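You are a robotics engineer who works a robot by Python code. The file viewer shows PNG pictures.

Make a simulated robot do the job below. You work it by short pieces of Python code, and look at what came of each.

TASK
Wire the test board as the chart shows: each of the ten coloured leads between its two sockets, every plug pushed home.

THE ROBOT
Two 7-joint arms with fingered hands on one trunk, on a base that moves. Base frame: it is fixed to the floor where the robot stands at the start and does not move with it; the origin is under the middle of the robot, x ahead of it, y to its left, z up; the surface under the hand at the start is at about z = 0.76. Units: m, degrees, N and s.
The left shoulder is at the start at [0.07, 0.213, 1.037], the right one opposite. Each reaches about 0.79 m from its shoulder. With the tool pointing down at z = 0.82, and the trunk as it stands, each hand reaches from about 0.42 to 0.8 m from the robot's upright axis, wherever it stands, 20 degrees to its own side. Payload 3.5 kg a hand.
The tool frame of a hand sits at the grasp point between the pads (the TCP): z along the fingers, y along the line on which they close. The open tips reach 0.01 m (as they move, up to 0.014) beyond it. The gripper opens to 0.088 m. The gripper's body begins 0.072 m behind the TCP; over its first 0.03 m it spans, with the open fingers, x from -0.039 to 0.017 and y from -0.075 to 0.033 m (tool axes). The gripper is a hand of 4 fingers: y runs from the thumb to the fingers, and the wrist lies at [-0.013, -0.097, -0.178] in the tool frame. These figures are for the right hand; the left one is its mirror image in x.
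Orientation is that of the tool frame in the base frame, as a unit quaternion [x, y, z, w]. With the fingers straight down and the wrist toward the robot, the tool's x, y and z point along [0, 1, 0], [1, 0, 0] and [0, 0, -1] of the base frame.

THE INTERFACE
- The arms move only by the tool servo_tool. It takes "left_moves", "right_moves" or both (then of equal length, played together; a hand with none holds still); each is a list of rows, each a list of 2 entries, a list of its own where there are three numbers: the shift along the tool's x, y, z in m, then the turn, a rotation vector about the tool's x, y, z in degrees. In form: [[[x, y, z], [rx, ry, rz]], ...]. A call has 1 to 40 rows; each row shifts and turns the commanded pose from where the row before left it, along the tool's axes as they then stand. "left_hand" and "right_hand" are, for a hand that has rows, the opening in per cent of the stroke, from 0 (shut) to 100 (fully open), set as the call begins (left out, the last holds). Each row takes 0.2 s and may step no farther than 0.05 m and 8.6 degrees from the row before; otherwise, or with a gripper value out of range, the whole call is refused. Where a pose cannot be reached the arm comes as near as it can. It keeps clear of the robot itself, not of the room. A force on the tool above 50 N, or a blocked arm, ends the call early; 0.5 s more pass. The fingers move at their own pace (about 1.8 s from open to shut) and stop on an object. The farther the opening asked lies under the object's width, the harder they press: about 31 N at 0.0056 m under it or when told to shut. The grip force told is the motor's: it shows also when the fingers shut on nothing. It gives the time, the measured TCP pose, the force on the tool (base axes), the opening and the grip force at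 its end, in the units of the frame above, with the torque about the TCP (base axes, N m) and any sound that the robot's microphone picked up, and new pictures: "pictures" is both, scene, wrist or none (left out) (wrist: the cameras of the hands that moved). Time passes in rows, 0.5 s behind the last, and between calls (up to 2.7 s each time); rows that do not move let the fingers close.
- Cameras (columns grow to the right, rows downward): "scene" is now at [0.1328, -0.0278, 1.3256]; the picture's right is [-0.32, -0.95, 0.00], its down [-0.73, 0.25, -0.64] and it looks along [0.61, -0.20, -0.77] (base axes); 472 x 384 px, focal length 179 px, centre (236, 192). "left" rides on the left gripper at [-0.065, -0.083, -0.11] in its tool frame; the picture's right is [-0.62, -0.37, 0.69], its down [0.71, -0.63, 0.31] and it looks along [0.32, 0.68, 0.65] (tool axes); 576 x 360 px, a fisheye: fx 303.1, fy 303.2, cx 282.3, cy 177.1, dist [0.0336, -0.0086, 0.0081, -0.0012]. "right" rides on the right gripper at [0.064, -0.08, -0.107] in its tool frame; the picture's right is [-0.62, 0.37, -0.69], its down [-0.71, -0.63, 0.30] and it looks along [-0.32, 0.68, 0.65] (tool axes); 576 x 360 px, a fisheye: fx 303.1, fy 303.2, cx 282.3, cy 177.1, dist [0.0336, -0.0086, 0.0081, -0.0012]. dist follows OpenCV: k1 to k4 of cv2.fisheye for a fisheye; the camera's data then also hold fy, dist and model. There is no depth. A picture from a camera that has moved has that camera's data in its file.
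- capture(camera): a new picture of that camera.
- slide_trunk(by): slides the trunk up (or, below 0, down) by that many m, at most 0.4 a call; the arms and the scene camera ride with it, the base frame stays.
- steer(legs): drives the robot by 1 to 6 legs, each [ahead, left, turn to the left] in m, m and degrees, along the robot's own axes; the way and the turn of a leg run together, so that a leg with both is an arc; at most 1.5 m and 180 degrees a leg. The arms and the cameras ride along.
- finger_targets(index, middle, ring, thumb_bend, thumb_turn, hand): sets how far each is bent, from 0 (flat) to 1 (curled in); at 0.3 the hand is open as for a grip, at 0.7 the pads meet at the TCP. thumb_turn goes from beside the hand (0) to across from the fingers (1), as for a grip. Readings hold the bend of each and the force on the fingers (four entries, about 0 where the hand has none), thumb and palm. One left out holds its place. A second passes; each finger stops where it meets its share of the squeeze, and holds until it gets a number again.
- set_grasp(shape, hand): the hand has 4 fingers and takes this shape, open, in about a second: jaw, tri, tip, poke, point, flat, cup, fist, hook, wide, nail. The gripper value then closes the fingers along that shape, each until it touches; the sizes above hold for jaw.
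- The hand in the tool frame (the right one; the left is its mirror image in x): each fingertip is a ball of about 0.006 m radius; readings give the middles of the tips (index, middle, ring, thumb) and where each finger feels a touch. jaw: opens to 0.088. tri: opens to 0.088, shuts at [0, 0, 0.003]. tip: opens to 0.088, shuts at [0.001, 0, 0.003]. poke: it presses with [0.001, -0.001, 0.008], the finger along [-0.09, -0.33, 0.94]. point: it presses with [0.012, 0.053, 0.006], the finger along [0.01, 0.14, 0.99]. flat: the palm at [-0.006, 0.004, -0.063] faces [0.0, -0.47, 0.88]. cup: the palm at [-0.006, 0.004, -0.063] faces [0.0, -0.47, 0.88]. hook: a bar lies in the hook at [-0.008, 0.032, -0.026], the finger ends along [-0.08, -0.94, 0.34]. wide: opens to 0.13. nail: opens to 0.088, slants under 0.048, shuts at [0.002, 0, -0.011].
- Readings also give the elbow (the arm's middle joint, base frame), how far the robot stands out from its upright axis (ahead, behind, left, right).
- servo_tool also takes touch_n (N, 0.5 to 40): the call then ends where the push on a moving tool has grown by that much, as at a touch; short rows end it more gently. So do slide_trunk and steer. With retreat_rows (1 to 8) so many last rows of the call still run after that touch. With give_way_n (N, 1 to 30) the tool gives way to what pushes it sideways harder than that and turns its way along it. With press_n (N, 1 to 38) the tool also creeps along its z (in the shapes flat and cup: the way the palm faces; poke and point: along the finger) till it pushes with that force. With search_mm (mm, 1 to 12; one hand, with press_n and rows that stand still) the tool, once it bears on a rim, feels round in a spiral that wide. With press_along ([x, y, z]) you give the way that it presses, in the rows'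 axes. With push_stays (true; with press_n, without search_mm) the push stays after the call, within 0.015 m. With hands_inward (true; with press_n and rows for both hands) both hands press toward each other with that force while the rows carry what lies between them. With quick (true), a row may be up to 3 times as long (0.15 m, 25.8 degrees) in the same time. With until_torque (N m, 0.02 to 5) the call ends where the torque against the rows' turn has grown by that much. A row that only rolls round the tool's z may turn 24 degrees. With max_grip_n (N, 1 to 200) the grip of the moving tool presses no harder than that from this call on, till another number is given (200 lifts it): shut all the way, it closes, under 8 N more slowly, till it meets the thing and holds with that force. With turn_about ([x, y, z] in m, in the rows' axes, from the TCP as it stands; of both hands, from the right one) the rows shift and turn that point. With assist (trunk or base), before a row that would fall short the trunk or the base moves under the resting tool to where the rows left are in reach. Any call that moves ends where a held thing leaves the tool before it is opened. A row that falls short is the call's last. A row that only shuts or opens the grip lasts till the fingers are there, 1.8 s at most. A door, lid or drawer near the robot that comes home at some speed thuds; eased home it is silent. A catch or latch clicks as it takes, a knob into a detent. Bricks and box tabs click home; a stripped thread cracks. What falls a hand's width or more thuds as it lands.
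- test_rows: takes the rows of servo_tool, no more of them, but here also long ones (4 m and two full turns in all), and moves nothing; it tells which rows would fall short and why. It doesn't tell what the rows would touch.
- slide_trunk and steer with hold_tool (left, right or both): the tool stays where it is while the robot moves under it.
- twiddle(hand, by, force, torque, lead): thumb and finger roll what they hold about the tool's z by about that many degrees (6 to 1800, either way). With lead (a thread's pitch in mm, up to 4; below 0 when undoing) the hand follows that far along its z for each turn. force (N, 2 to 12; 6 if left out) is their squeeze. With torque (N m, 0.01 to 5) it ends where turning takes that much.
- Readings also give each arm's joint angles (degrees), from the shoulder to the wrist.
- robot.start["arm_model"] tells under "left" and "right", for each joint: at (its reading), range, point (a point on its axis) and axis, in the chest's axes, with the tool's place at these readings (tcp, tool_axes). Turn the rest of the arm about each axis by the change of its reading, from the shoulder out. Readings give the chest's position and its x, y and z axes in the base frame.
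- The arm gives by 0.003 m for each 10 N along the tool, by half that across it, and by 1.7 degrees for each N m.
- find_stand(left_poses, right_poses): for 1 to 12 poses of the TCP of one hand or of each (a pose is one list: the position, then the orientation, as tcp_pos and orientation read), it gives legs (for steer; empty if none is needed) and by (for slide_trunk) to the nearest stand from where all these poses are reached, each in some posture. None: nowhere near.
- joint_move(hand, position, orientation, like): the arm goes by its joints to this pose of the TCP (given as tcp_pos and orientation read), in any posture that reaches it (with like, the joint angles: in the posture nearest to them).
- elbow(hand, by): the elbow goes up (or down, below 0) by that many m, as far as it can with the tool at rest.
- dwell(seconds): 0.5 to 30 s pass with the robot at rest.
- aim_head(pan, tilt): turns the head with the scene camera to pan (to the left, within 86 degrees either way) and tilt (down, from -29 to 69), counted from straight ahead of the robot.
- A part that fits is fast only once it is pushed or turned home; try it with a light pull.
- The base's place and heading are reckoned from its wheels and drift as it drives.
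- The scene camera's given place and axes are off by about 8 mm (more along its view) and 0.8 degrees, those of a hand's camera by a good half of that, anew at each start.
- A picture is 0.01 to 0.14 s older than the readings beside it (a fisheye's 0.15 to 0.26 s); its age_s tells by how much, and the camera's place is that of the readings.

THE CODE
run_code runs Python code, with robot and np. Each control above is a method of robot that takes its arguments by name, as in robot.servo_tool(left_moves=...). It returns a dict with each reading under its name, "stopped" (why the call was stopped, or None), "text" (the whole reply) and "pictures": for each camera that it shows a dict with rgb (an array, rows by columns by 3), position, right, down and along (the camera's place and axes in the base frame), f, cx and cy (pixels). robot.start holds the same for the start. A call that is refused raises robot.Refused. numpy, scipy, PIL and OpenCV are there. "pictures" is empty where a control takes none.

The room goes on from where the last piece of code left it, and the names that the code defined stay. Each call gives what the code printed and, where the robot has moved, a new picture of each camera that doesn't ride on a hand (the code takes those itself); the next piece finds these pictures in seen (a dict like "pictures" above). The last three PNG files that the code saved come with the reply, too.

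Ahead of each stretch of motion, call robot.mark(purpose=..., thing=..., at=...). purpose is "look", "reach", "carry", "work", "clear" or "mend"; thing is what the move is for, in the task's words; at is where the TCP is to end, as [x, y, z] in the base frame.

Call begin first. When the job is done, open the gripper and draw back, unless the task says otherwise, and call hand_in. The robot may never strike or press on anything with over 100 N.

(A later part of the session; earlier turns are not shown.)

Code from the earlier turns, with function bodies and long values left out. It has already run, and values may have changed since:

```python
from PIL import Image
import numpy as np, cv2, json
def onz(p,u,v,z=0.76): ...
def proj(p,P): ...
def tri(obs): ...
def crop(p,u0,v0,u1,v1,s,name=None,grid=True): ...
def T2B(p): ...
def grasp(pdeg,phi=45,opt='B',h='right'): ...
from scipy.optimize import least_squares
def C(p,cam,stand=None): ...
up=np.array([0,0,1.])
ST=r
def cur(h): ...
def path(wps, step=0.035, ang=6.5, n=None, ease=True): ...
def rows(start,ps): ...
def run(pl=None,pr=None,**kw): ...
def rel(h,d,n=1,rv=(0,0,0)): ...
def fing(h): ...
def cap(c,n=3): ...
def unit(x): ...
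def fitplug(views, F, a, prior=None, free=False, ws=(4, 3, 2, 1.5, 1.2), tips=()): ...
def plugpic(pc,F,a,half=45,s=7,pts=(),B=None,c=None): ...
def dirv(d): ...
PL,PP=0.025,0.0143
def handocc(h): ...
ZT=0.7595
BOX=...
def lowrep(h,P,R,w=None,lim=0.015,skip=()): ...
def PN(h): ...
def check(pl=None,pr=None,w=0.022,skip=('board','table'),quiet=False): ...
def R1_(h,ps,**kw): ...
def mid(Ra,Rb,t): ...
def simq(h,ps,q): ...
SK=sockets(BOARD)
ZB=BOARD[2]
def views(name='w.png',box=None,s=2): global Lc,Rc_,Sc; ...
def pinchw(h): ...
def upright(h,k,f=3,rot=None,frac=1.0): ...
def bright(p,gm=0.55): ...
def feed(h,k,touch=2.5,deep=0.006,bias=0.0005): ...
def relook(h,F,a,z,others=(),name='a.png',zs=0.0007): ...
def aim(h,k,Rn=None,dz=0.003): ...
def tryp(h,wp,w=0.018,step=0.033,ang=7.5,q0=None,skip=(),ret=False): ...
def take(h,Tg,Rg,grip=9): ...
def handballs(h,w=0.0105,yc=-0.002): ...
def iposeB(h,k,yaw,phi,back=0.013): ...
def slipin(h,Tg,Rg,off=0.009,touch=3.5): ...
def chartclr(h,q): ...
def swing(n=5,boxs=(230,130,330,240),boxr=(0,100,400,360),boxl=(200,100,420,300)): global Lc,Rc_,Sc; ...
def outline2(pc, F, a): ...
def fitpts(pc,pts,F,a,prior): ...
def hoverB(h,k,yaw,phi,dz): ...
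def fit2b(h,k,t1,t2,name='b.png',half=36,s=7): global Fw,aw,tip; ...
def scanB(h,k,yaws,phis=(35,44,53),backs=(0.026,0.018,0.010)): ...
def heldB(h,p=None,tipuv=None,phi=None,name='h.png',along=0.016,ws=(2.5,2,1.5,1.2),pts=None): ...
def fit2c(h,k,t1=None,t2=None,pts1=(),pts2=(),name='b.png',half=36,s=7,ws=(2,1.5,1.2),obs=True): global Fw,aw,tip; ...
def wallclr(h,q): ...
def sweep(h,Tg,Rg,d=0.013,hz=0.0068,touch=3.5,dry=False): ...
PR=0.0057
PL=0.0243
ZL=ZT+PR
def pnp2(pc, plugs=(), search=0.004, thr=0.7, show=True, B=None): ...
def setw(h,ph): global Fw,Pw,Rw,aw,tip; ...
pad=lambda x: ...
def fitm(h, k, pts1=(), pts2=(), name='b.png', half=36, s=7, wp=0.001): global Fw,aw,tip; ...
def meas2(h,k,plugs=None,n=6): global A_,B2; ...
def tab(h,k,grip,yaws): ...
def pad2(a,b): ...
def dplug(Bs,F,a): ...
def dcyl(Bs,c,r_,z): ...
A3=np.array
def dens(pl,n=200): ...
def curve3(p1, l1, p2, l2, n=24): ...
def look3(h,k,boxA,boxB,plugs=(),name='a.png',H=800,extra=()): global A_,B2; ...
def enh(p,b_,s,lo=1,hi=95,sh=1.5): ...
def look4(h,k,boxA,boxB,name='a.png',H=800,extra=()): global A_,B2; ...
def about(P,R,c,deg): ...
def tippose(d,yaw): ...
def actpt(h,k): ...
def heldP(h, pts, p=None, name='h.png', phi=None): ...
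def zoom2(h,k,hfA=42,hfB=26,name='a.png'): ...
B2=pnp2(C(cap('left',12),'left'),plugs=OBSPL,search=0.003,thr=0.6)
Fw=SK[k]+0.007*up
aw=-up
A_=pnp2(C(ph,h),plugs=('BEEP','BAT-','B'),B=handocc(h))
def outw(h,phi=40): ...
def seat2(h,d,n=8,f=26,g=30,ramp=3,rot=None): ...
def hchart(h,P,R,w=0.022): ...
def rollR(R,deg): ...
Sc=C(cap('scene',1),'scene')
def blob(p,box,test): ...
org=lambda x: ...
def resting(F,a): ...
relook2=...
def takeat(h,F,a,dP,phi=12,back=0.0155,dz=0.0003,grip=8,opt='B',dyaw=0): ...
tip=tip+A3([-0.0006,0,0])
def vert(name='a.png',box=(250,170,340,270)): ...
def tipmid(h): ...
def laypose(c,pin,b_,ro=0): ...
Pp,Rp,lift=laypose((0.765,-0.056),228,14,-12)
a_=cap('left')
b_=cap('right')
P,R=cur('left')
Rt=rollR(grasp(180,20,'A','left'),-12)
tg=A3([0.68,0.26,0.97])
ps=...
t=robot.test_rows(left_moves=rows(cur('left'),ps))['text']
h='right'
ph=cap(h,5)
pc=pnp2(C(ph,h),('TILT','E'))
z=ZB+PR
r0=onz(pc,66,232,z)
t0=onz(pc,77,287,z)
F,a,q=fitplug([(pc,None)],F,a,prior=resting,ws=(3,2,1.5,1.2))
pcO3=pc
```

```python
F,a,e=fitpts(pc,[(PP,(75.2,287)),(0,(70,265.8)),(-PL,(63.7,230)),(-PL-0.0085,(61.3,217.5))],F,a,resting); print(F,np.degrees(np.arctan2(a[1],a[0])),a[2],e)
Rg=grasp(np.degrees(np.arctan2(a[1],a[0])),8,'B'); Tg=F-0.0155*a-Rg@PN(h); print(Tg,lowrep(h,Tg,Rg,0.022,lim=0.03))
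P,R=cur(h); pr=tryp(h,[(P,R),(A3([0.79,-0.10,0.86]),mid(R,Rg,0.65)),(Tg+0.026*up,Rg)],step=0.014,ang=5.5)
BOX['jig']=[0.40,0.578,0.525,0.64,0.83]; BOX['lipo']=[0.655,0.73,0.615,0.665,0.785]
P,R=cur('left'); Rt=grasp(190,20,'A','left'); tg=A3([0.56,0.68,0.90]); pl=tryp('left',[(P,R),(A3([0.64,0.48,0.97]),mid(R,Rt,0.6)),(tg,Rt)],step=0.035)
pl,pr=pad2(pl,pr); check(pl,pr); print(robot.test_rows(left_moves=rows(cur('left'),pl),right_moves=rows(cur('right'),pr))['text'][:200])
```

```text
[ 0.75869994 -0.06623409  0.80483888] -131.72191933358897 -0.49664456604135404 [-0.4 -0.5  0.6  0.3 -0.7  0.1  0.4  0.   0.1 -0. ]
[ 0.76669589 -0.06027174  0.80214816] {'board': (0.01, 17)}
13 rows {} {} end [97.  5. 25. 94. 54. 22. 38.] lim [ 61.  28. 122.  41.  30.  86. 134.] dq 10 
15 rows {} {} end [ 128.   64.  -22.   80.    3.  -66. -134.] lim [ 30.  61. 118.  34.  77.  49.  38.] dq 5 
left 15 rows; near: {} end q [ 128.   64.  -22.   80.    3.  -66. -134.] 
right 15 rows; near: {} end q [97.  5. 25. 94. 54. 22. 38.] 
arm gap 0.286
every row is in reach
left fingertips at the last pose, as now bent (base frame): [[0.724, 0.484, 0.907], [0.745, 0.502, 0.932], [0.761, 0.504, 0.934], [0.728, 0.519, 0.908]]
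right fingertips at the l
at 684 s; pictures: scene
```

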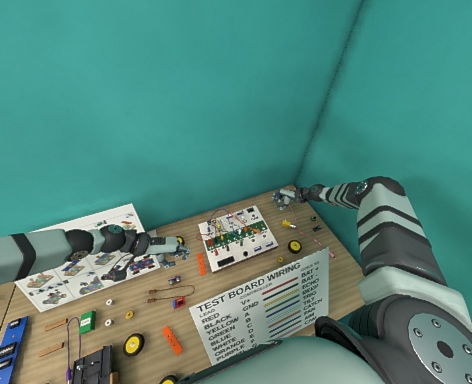

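```python
Rg=grasp(np.degrees(np.arctan2(a[1],a[0])),2,'B'); Tg=F-0.0155*a-Rg@PN(h)
P,R=cur(h); pr=tryp(h,[(P,R),(A3([0.79,-0.10,0.865]),mid(R,Rg,0.65)),(Tg+0.026*up,Rg)],step=0.014,ang=5.5); pl,pr=pad2(pl,pr)
t=robot.test_rows(left_moves=rows(cur('left'),pl),right_moves=rows(cur('right'),pr))['text']; print(t[:30])
if t.startswith('every'):
    robot.mark(purpose='reach',thing='other orange plug (right hand) and purple lead (left hand)',at=list(T2B(Tg)))
    r=run(pl,pr); F2,a2,dP,pc=relook2(h,F,a,[pcO3],('TILT','E','BEEP'),tips=[(pcO3,75.2,287)])
    Lc=C(cap('left',4),'left'); crop(Lc,100,0,576,360,2.5,name='b.png')
```

```text
12 rows {} {} end [97.  9. 26. 97. 51. 29. 38.] lim [ 61.  32. 121.  39.  33.  82. 134.] dq 11 
every row is in reach
left fin
t 688.5 stopped None base [0.3423, 0.1115, -18.5] chest [0.3437, 0.1127, 1.2603]
left T [0.5588 0.6776 0.8979] F [0.0, 0.4, -0.1] w 0.023 gf 0.1 q [127.4, 63.9, -22.8, 81.0, 0.7, -65.0, -132.8] elbT [0.501 0.673 1.312]
right T [ 0.7667 -0.0602  0.8266] F [-0.4, 0.7, 0.6] w 0.0228 gf 0.1 q [97.0, 9.5, 25.5, 97.9, 50.4, 29.7, 38.9] elbT [ 0.648 -0.067  1.274]
  err left [-1.2 -2.4 -2.1] [-0.   0.1 -0.2]
  err right [-0.7 -0.7 -1.2] [-0.2 -0.1 -0.1]
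pnp2 ['F', 'G', 'H', 'AIM', 'CAM'] [-0.2  0.1 -3.5] [ 0.19 -0.43 -0.06]
[ 0.7589 -0.0649  0.8027] yaw -132.0 az -0.54 [(14, 12), (21, 21)] pose diff [-0.4  2.8  1.6]
at 688 s; pictures: scene, a.png, b.png
```

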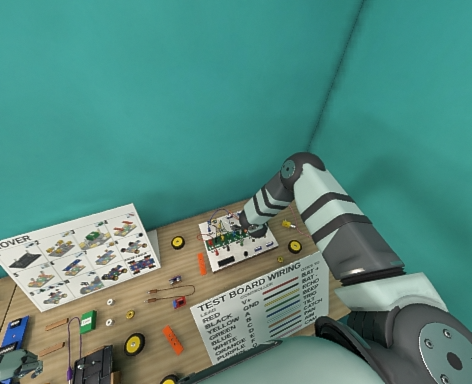

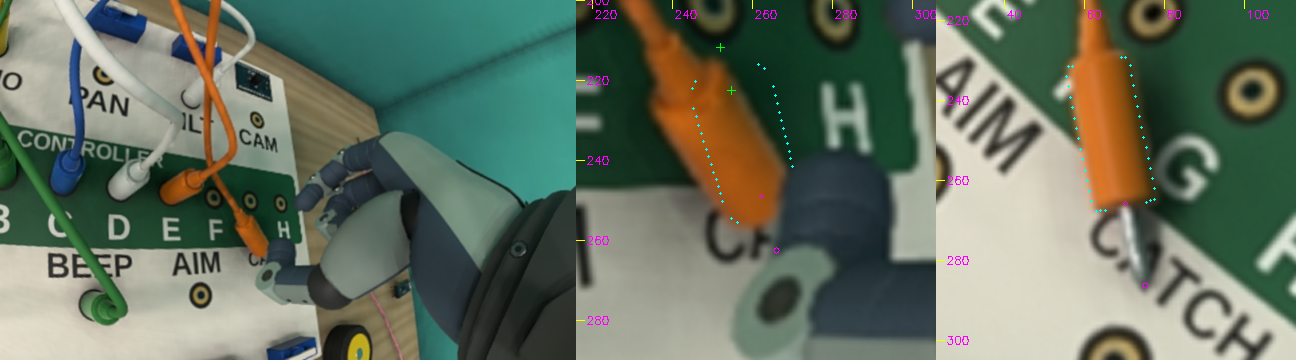

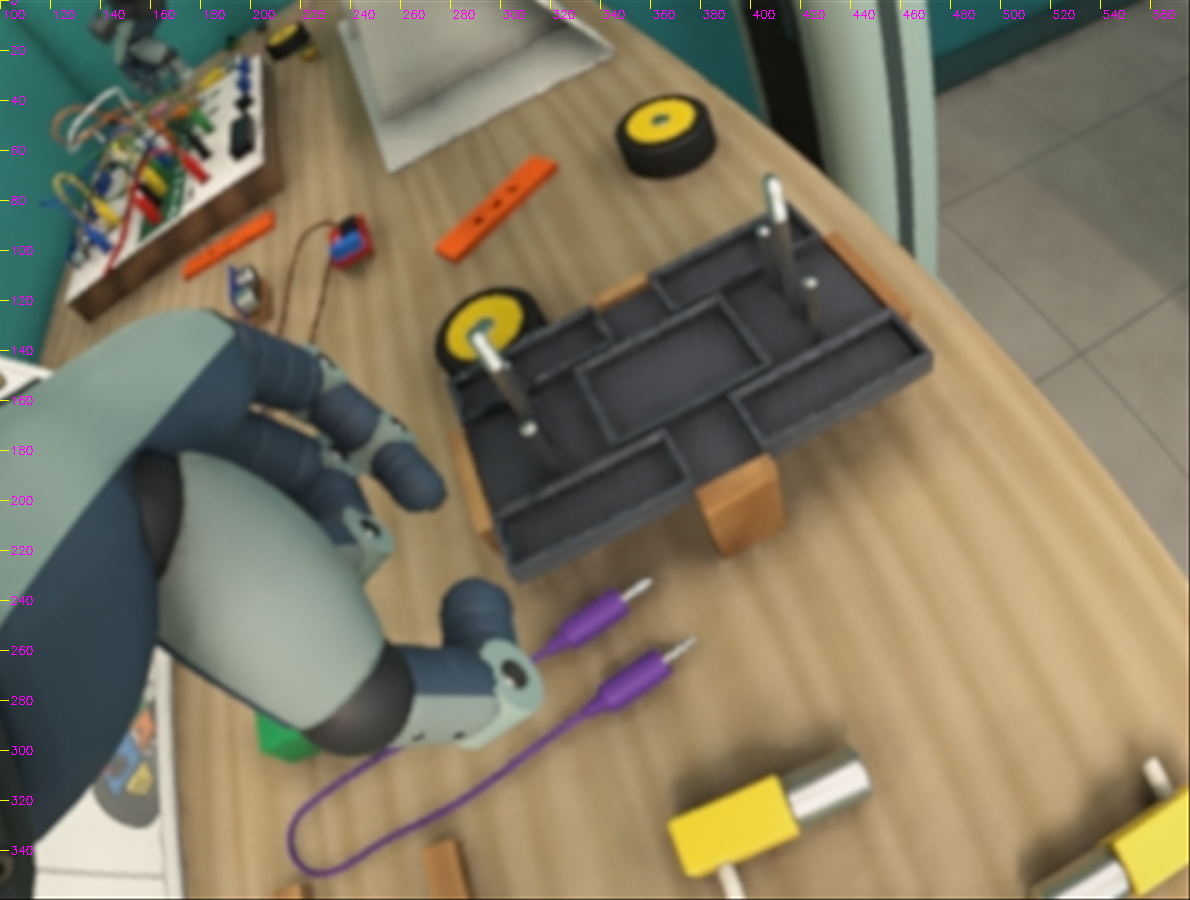

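```python
enh_=enh(pc,(220,195,290,265),10); Image.fromarray(enh_).save('b.png')
print(tri([(pcO3,63.7,230),(pc,244.3,223.5)]),tri([(pcO3,61.3,217.5),(pc,237,211.5)]))
def fitpp(obs,F,a,prior=None):
    def res(x):
        F_=x[:3]; a_=unit(x[3:6]); return np.concatenate([(proj(p_,F_+s_*a_)-np.array(uv))/0.6 for p_,s_,uv in obs]+[np.array(prior(F_,a_)) if prior else [],[np.linalg.norm(x[3:6])-1]])
    s=least_squares(res,np.r_[F,a],x_scale=[1e-3]*3+[0.05]*3); return s.x[:3],unit(s.x[3:6]),np.round(s.fun*0.6,1)
F2,a2,e=fitpp([(pcO3,PP,(75.2,287)),(pcO3,0,(70,265.8)),(pcO3,-PL,(63.7,230)),(pc,-PL,(244.3,223.5)),(pc,-PL-0.0085,(237,211.5)),(pc,0,(262,250))],F,a); print(F2,a2,e)
F2,a2,q=fitplug([(pc,handocc(h)),(pcO3,None)],F2,a2,ws=(2,1.5,1.2),tips=[(pcO3,75.2,287)]); print(F2,np.degrees(np.arctan2(a2[1],a2[0])),a2[2],q)
Image.fromarray(np.hstack([plugpic(p_,F2,a2,40,7,pts=[F2-PL*a2,F2-(PL+.0085)*a2]) for p_ in (pc,pcO3)])).save('a.png')
```

```text
(array([ 0.77337462, -0.0463528 ,  0.81092464]), [array([-0.4,  0.6]), array([ 0. , -0.9])]) (array([ 0.77879208, -0.03946034,  0.81410321]), [array([-0.1,  0.2]), array([ 0. , -0.3])])
[ 0.758885   -0.06464277  0.80269695] [-0.59534073 -0.73826891 -0.3170622 ] [-0.7 -0.6 -0.  -0.1  0.1  1.3 -0.1 -0.7  0.4  0.8 -0.2 -0.8  0. ]
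[ 0.75901319 -0.06490358  0.80275119] -128.3963163703332 -0.3539372512786799 [(19, 17), (27, 27)]
at 688 s; pictures: b.png, a.png
```

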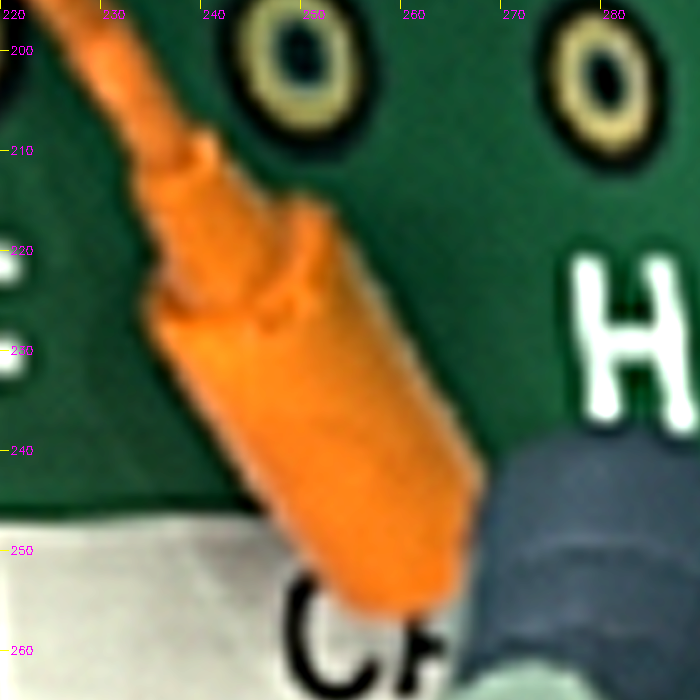

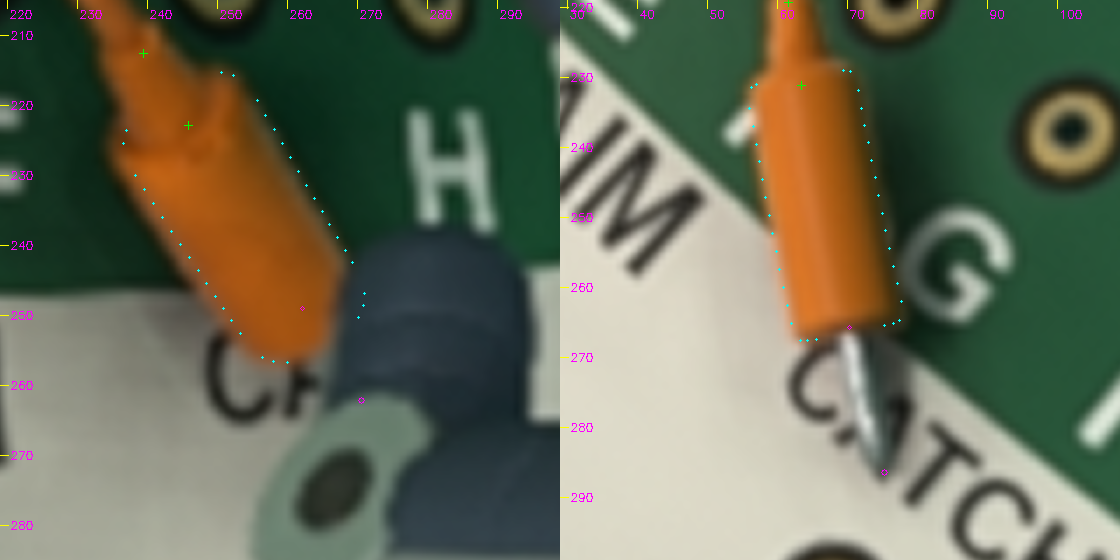

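```python
ok=takeat(h,F2,a2,dP*A3([1,0.85,0.5]),phi=5,dz=0.0018,back=0.0158)
if ok:
    k='CATCH'; robot.mark(purpose='carry',thing='other orange plug to socket CATCH',at=list(T2B(SK[k]+0.01*up)))
    r=R1_(h,rel(h,0.018*up,3)); fing(h); heldB(h,phi=25)
    P,R=cur(h)
    for yaw in (110,120,130,45):
        Ph,Rh=hoverB(h,k,yaw,35,0.009); wp=[(P,R),(A3([0.755,-0.08,0.85]),mid(R,Rh,0.55)),(Ph+0.012*up,Rh),(Ph,Rh)]
        ps,Q=tryp(h,wp,step=0.018,ang=6,ret=True,w=0.008); Pi,Ri=iposeB(h,k,yaw,48,0.025);Pj,Rj=iposeB(h,k,yaw,50,0.012); Q2,W,bad=simq(h,[(Pi,Ri),(Pj,Rj)],Q[-1]); print(yaw,chartclr(h,Q[-1]),W,bad,lowrep(h,Pj,Rj,0.008,lim=0.02),lowrep(h,Pj,Rj,0.022,lim=0.02))
```

```text
t 690.1 stopped None base [0.3423, 0.1115, -18.5] chest [0.3439, 0.113, 1.2603]
right T [ 0.7683 -0.0593  0.7998] F [0.8, 0.8, 0.1] w 0.0228 gf 0.0 q [92.6, 7.2, 23.8, 91.8, 47.6, 28.6, 33.6] elbT [ 0.646 -0.057  1.253]
  err right [0.1 0.1 1. ] [0.2 0.2 0.1]
right ff [0.0, 0.0, 0.0, 0.1, 0.0, 0.0] tips [0.0018, 0.0172, -0.0114] [0.0012, -0.018, -0.011] []
t 691.1 stopped None base [0.3423, 0.1115, -18.5] chest [0.3438, 0.1129, 1.2603]
right T [ 0.7682 -0.0591  0.7994] F [0.1, 0.2, 1.1] w 0.0073 gf 5.3 q [92.4, 6.9, 23.8, 91.8, 48.0, 29.1, 34.1] elbT [ 0.652 -0.055  1.246]
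  err right [-0.1  0.3  0.6] [-0.1 -0.2 -0. ]
right ff [1.7, 0.1, 0.0, 0.0, 1.8, 0.0] tips [0.003, 0.0077, -0.0099] [0.0024, -0.0139, -0.0105] ['right_touch: [[0.003, 0.0033, -0.0082], -, -, [0.002, -0.0082, -0.0094]]']
t 692.2 stopped None base [0.3423, 0.1115, -18.5] chest [0.3437, 0.1129, 1.2603]
right T [ 0.7687 -0.0595  0.8172] F [0.4, 0.5, -0.2] w 0.0067 gf 8.2 q [95.6, 7.6, 24.3, 95.2, 49.2, 28.7, 34.9] elbT [ 0.653 -0.059  1.262]
  err right [ 0.5 -0.4 -0.2] [0. 0. 0.]
right ff [5.8, 0.1, 0.1, 0.1, 5.7, 0.0] tips [0.003, 0.0077, -0.0099] [0.0015, -0.0131, -0.0124] ['right_touch: [[0.0016, 0.0042, -0.0074], -, -, [0.0016, -0.0076, -0.0083]]']
phiB 23.2 skew 1.8 off 1.2 along 14.6 [(13, 13)]
16 rows {'chart': 0.021} {} end [ 61.  42.  33.  46. -59. -41. -17.] lim [ 64.  33. 114.  39.  25.  74. 141.] dq 12 
110 (0.021, 9, array([ 0.577, -0.237,  1.047,  0.049])) {'chart': 0.04, 'sheet': 0.449, 'rwall': 0.122, 'bwall': 0.206} 1.410125027504819e-05 {'board': (0.005, 44), 'sCATCH': (0.005, 17)} {'board': (0.005, 44), 'sCATCH': (-0.002, 17)}
17 rows {'chart': 0.0} {} end [ 54.  40.  51.  34. -52. -62. -22.] lim [ 64.  33.  96.  32.  30.  53. 142.] dq 16 
120 (0.0, 8, array([ 0.568, -0.213,  1.055,  0.051])) {'chart': 0.035, 'sheet': 0.446, 'rwall': 0.113, 'bwall': 0.198} 4.05305263043162e-06 {'board': (0.005, 44), 'sCATCH': (0.007, 17)} {'board': (0.005, 44), 'sCATCH': (0.001, 17)}
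18 rows {'chart': -0.006} {} end [ 52.  34.  62.  23. -36. -80. -36.] lim [ 63.  33.  85.  21.  35.  35. 136.] dq 16 
130 (-0.006, 8, array([ 0.584, -0.19 ,  1.047,  0.051])) {'chart': 0.004, 'sheet': 0.442, 'rwall': 0.118, 'bwall': 0.192} 6.032194380062254e-05 {'board': (0.005, 44), 'sCATCH': (0.01, 17)} {'board': (0.005, 44), 'sCATCH': (0.005, 17)}
12 rows {'chart': -0.043} {} end [ 75.  20. -11.  93. -79.  63.  -6.] lim [ 67.  33. 123.  32.   3.  52. 137.] dq 18 
45 (-0.043, 13, array([ 0.552, -0.175,  0.95 ,  0.04 ])) {'chart': -0.014, 'sheet': 0.43, 'rwall': 0.228, 'bwall': 0.237} 1.060264674403513e-05 {'board': (0.005, 44), 'sAIM': (0.018, 17), 'sCATCH': (0.005, 19)} {'board': (0.005, 44), 'sAIM': (0.011, 17), 'sCATCH': (0.0, 19)}
at 692 s; pictures: scene, h.png
```

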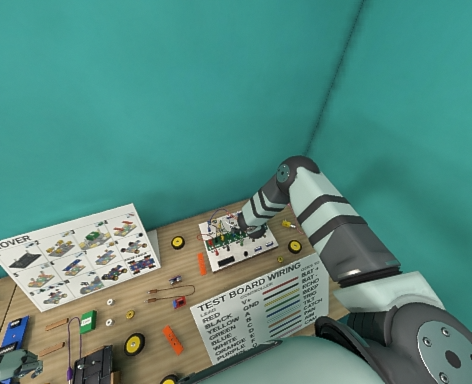

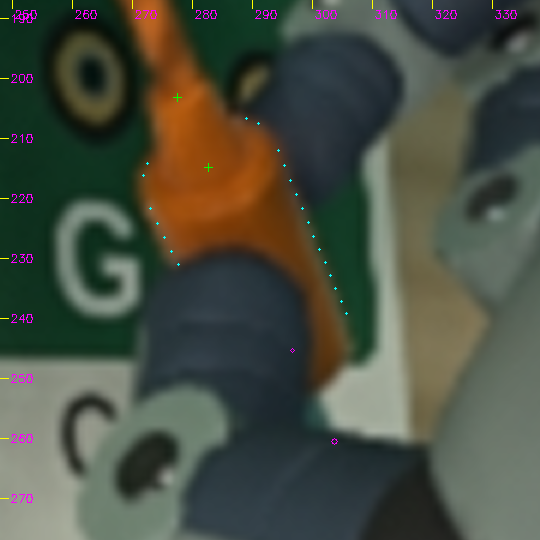

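```python
YAW=113; Ph,Rh=hoverB(h,k,YAW,41,0.008); wp=[(P,R),(A3([0.755,-0.072,0.842]),mid(R,Rh,0.55)),(Ph+0.010*up,Rh),(Ph,Rh)]
ps=tryp(h,wp,step=0.016,ang=6,w=0.008); t=robot.test_rows(right_moves=rows(cur(h),ps))['text']; print(t[:60], lowrep(h,Ph,Rh,0.008,lim=0.02))
Q,W,bad=simq(h,ps,ST['right_joint angles'])
def measo(h,k,plugs=(),name='b.png'):
    global A_,B2
    ph=cap(h,6); A_=pnp2(C(ph,h),plugs); B2=A_; setw(h,ph); print('tip rel socket mm',np.round((tip-SK[k])*1e3,1),'axis',np.round(aw,3))
    c=np.round(proj(A_,Fw-0.006*aw)); im=plugpic(bright(A_),Fw,aw,44,8,pts=[SK[k],Fw-PL*aw,Fw-(PL+0.0085)*aw],c=c)
    Image.fromarray(np.hstack([im[:700],enh(A_,(c[0]-44,c[1]-44,c[0]+44,c[1]+44),8,sh=0.6,hi=98)[:700]])).save(name)
if t.startswith('every') and W['chart']>0.02:
    r=R1_(h,ps+[ps[-1]],right_hand=0,max_grip_n=10); fing(h); print(chartclr(h,ST['right_joint angles'])); measo(h,k,('E','D','BEEP','TILT')); Image.fromarray(A_['rgb']).save('w.png')
```

```text
16 rows {'chart': 0.037} {'sCATCH': 0.014} end [ 69.  41.  22.  54. -56. -35. -24.] lim [ 65.  33. 124.  39.  28.  80. 141.] dq 11 
every row is in reach
right fingertips at the last pose, as  {'sCATCH': (0.014, 17)}
t 695.7 stopped None base [0.3423, 0.1115, -18.5] chest [0.3434, 0.111, 1.2605]
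right T [ 0.7323 -0.0697  0.8234] F [0.6, 0.4, 0.4] w 0.0055 gf 10.0 q [70.4, 41.6, 21.4, 55.7, -55.9, -34.3, -24.5] elbT [ 0.553 -0.215  1.156]
  err right [-0.8 -3.4 -0.7] [-0.1  0.4  0. ]
right ff [8.1, 0.1, 0.1, 0.1, 7.9, 0.0] tips [0.0031, 0.0064, -0.0089] [0.0025, -0.0128, -0.0111] ['right_touch: [[0.0, 0.004, -0.0055], -, -, [0.0006, -0.008, -0.0066]]']
(0.04, 9, array([ 0.591, -0.237,  1.075,  0.049]))
pnp2 ['AIM', 'PAN'] [-1.  -2.5 -0.2] [ 0.22 -0.3  -0.07]
pose diff [0.8 3.3 2.3]
tip rel socket mm [-0.   0.   9.5] axis [ 0.144 -0.266 -0.953]
at 696 s; pictures: scene, b.png, w.png
```

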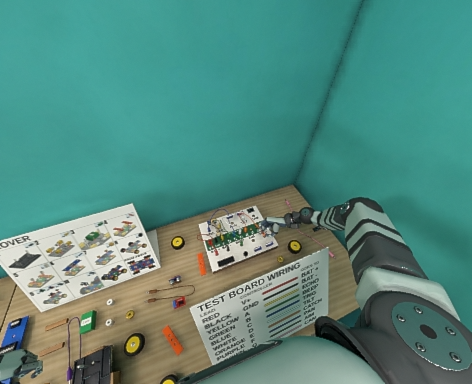

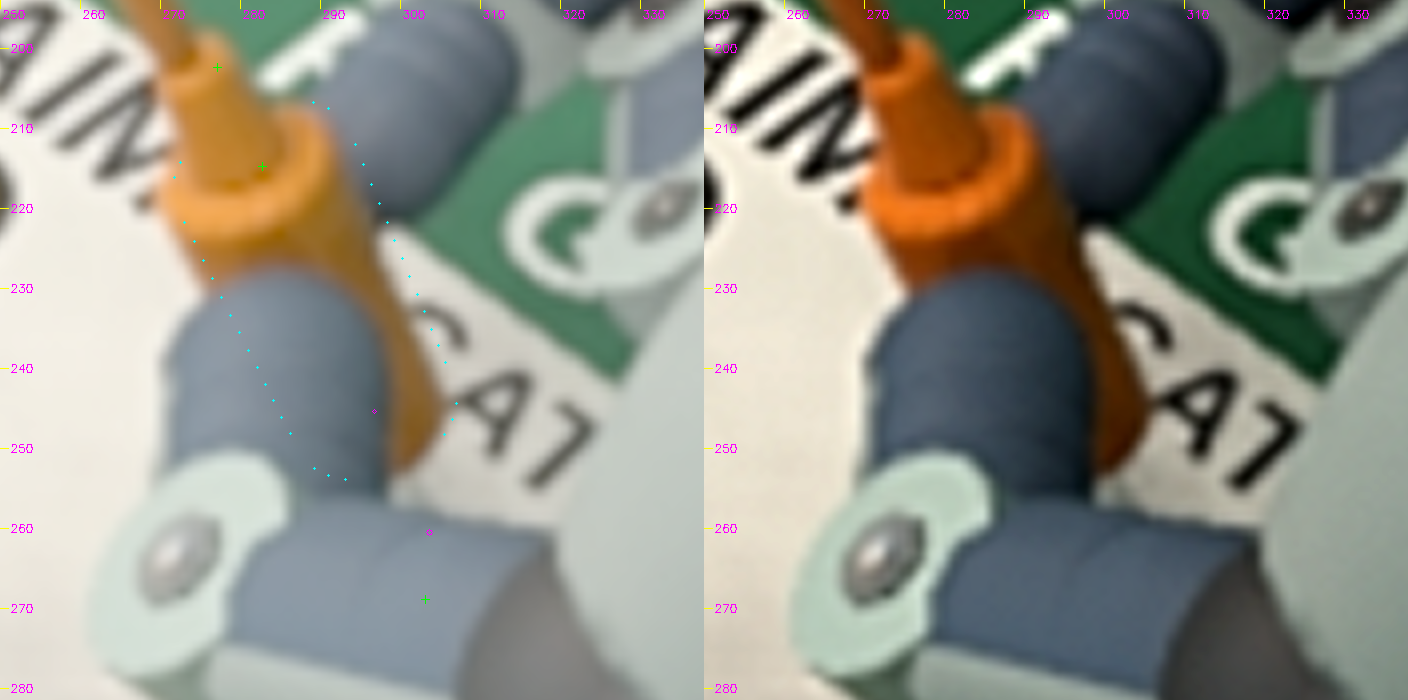

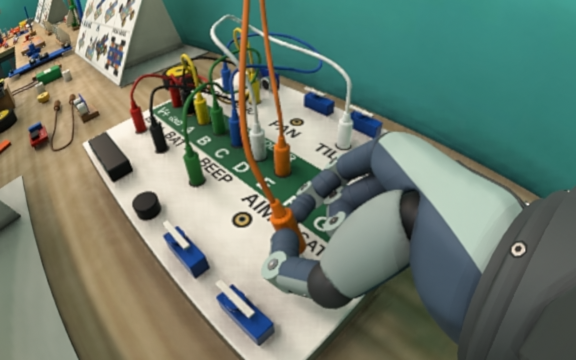

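```python
fitm(h,k,[(-PL,(280.4,215.2)),(-PL-0.0085,(273.8,202.3)),(0.0,(295.3,245.8))],[],wp=0.0008); print(outw(h))
fit2c(h,k,pts1=[],obs=False,ws=(1.5,1.2))
```

```text
tip [-0.7 -0.2 10. ] axis [ 0.151 -0.292 -0.944] res [-0.2 -0.3  0.2  0.2  0.2  0. ] phi 21.6 skew 1.6 along 13.2 pinch off [-0.7  0.3 -0.2]
[ 1.3 -4.5]
fit tip [-1.7 -0.3  9.4] axis [ 0.119 -0.299 -0.947] phi 22.0 skew -0.3 along 13.6 [(14, 13)]
at 696 s; pictures: b.png
```

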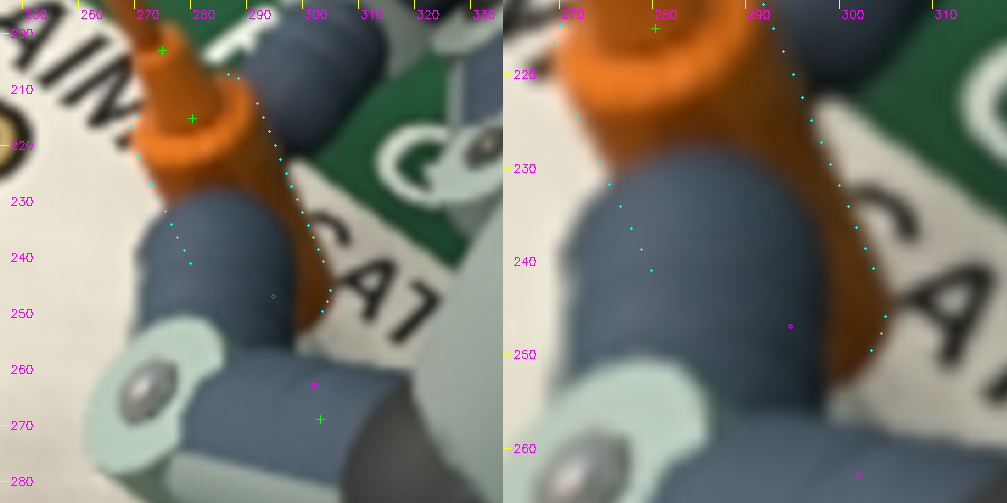

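```python
robot.mark(purpose='work',thing='push the other orange plug into socket CATCH',at=list(T2B(SK[k]+0.008*up)))
PLG=('E','D','BEEP','TILT','C')
r=R1_(h,aim(h,k),touch_n=3); fing(h); measo(h,k,PLG)
if np.linalg.norm((tip-SK[k])[:2])<0.004 and not r['stopped']:
    feed(h,k,touch=2); measo(h,k,PLG,name='a.png')
```

```text
t 697.0 stopped None base [0.3423, 0.1115, -18.5] chest [0.3433, 0.1111, 1.2605]
right T [ 0.736  -0.0698  0.8178] F [0.0, 0.1, -0.9] w 0.0055 gf 10.3 q [68.0, 41.1, 23.6, 52.8, -55.9, -35.3, -23.7] elbT [ 0.55  -0.212  1.151]
  err right [1.8 0.1 0.7] [ 0.  -0.1 -0.1]
right ff [8.1, 0.1, 0.0, 0.1, 7.8, 0.0] tips [0.0031, 0.0064, -0.0089] [0.0025, -0.0128, -0.0111] ['right_touch: [[0.0005, 0.0039, -0.0056], -, -, [-0.0001, -0.0081, -0.0061]]']
pnp2 ['F', 'AIM', 'PAN'] [-0.3 -1.7  0.3] [-0.03 -0.31 -0.08]
pose diff [-0.4  2.1  1.3]
tip rel socket mm [ 0.8 -1.7  2.9] axis [ 0.117 -0.301 -0.947]
t 699.0 stopped stopped in row 7 (right hand): the force on the tool changed by as much as was asked; the commanded pose now lies on the row's line, as far along as the tool got base [0.3423, 0.1115, -18.5] chest [0.3433, 0.1112, 1.2605]
right T [ 0.7347 -0.0669  0.815 ] F [-0.4, -0.4, 0.5] w 0.0054 gf 10.0 q [67.6, 40.8, 23.9, 52.4, -55.9, -35.2, -23.7] elbT [ 0.552 -0.211  1.148]
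  err right [-0.6  1.5  5.2] [0. 0. 0.]
tip rel socket mm [-0.5  1.3  0.1] F [-0.4, -0.4, 0.5]
right ff [8.2, 0.1, 0.0, 0.1, 8.3, 0.0] tips [0.0031, 0.0064, -0.0089] [0.003, -0.0115, -0.011] ['right_touch: [[0.0009, 0.0031, -0.0067], -, -, [0.0001, -0.008, -0.0058]]']
pnp2 ['AIM', 'PAN'] [-0.1 -0.9  0.5] [ 0.08 -0.18 -0.04]
pose diff [0.5 1.4 0.7]
tip rel socket mm [ 0.4  0.6 -0.5] axis [ 0.118 -0.302 -0.946]
at 699 s; pictures: scene, b.png, a.png
```

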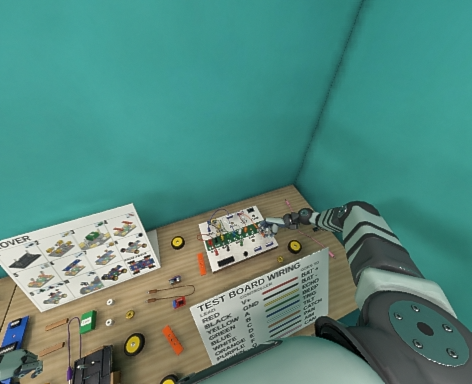

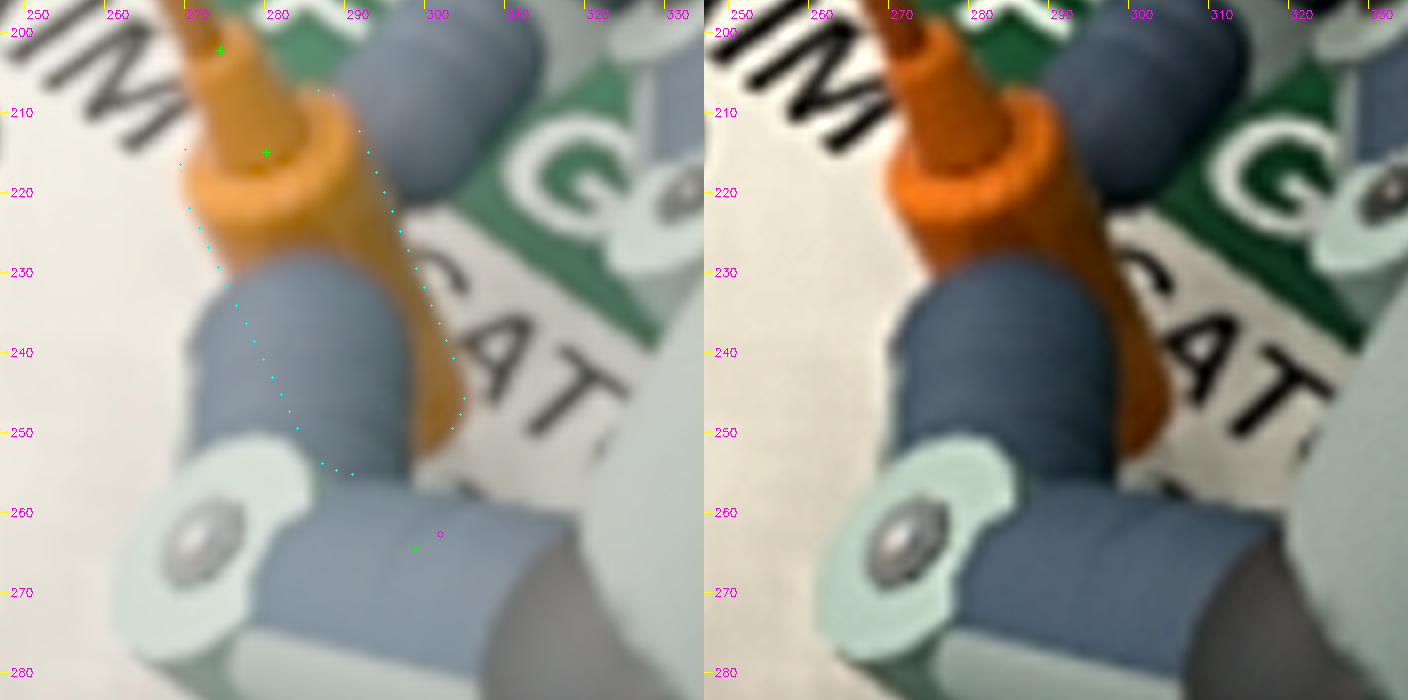

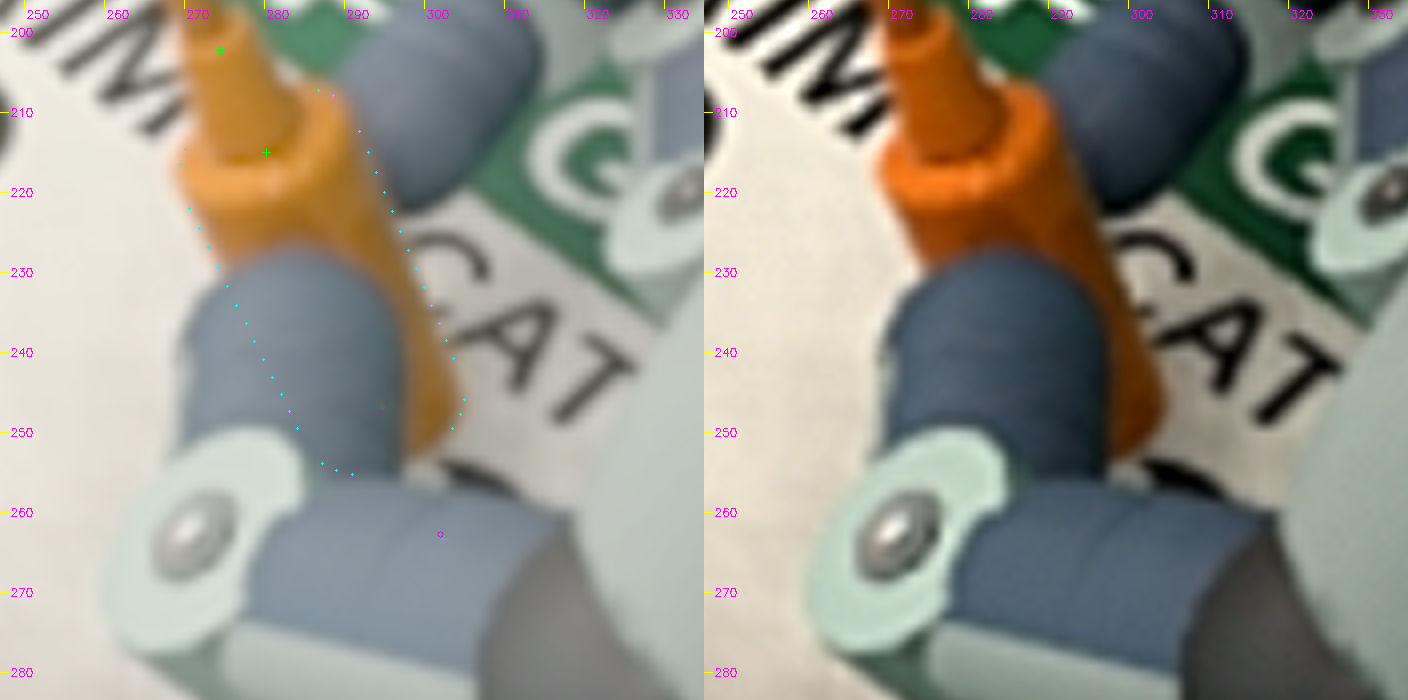

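```python
r=upright(h,k,f=3,rot=grasp(YAW,41,'A',h)); measo(h,k,PLG); print('pinch',np.round((pinchw(h)-SK[k])*1e3,1),'outw',outw(h),tipmid(h)); vert()
```

```text
pinch offset mm [ 2.9 -9.1  0. ] height 26.0 by touch [  2.   -8.6 -26.5]
t 701.1 stopped None base [0.3423, 0.1115, -18.5] chest [0.3414, 0.1115, 1.2604]
right T [ 0.7385 -0.0768  0.8137] F [-2.1, 0.4, 1.6] w 0.0058 gf 9.8 q [76.2, 39.9, 13.6, 61.3, -52.4, -26.4, -31.4] elbT [ 0.565 -0.212  1.179]
  err right [ 0.5 -0.1 -0.8] [ 0.2 -0.1  0.2]
right ff [8.0, 0.1, 0.0, 0.0, 9.8, 0.1] tips [0.0054, 0.0072, -0.0098] [0.0015, -0.0119, -0.0119] ['right_touch: [[0.0043, 0.0042, -0.0087], -, -, [0.0011, -0.0078, -0.0065]]']
[] mean F (T) [-1.2  0.4  2.2]
pnp2 ['AIM', 'PAN'] [-0.5 -0.5  0.2] [ 0.17 -0.1  -0.01]
pose diff [-0.5  1.5 -0.3]
tip rel socket mm [  4.5 -11.6  -0.9] axis [ 0.177 -0.413 -0.893]
pinch [ 0.7 -0.1 26.4] outw [ 1.6 -2.9] [-1.1 -0.3 27.9]
at 701 s; pictures: scene, b.png, a.png
```

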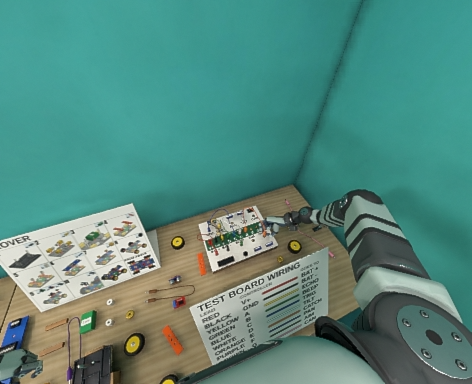

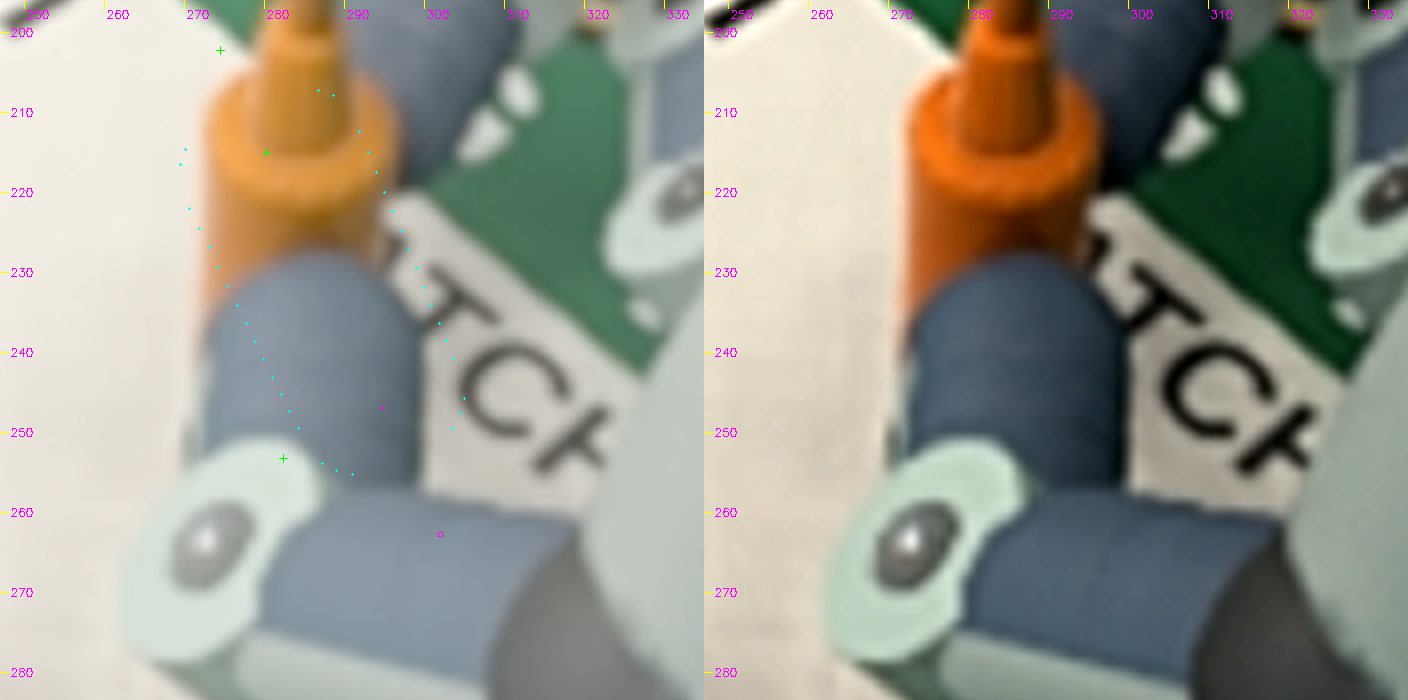

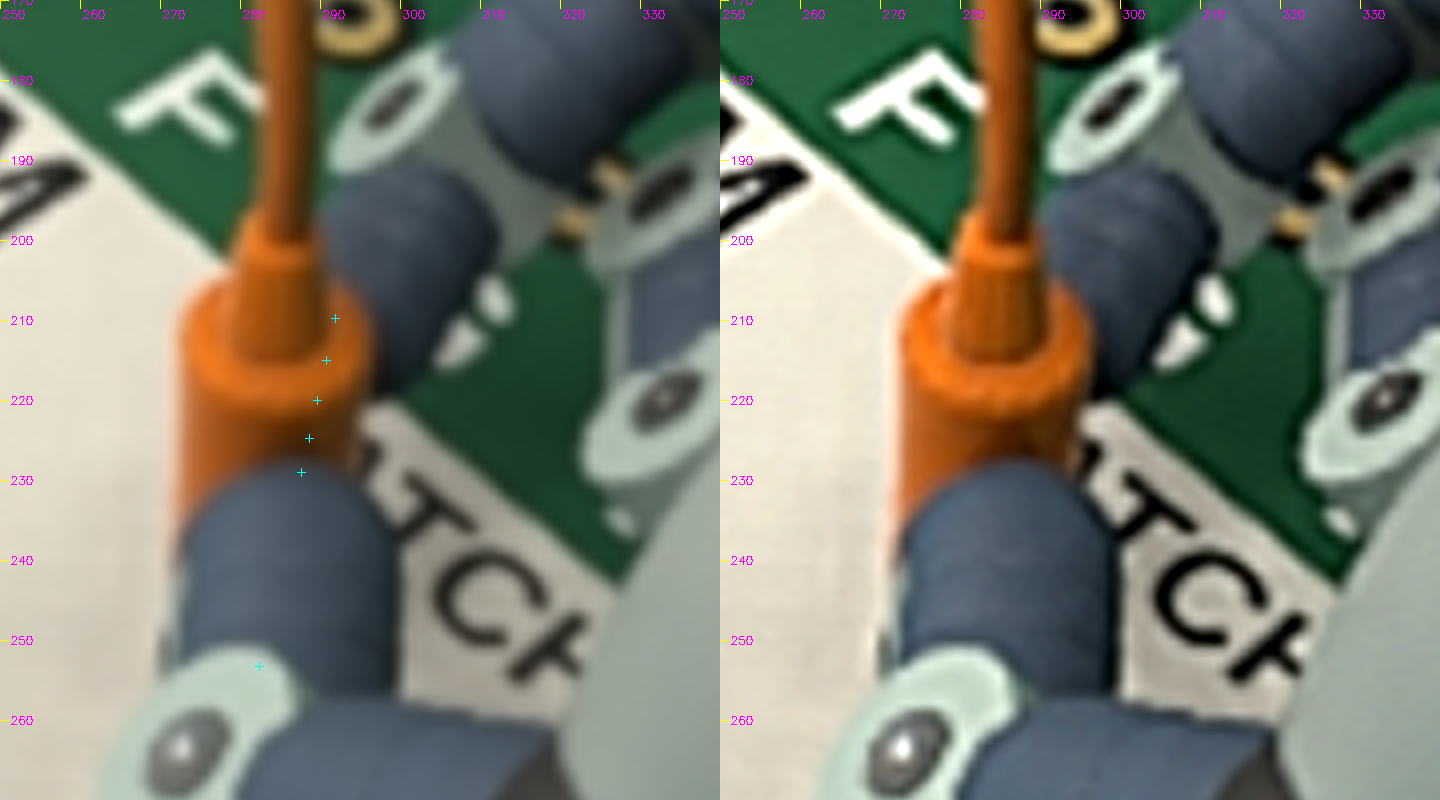

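```python
r=seat2(h,-0.0012*dirv(YAW)+A3([-0.0018,0,0]),n=9,f=25,g=30,ramp=3,rot=grasp(YAW,39,'A',h)); measo(h,k,PLG); print(tipmid(h)); vert()
```

```text
t 703.3 stopped None base [0.3423, 0.1114, -18.5] chest [0.3395, 0.1123, 1.2604]
right T [ 0.7401 -0.081   0.7994] F [-3.1, -4.8, 20.2] w 0.0042 gf 29.8 q [72.8, 38.9, 15.1, 57.3, -52.2, -25.6, -31.8] elbT [ 0.565 -0.206  1.162]
  err right [  2.8  -2.8 -14.1] [ 0.1 -0.7  0.1]
right ff [28.8, 0.0, 0.0, 0.0, 33.3, 0.1] tips [0.0031, 0.0064, -0.0109] [0.0045, -0.0126, -0.0107] ['right_touch: [[0.0043, 0.0028, -0.0046], -, -, [0.0041, -0.0082, -0.0048]]']
['heard: snap'] moved mm [  1.6  -4.2 -14.3] F (T) [-1.7 -5.5 20.2] outw [ 4.1 -4.5]
pnp2 ['AIM', 'PAN'] [-1.  -1.3  0.3] [ 0.2  -0.19 -0.01]
pose diff [-0.2  2.1  0.3]
tip rel socket mm [  6.7 -15.8 -14. ] axis [ 0.196 -0.442 -0.875]
[-4.5  0.2 14.5]
at 703 s; pictures: scene, b.png, a.png
```

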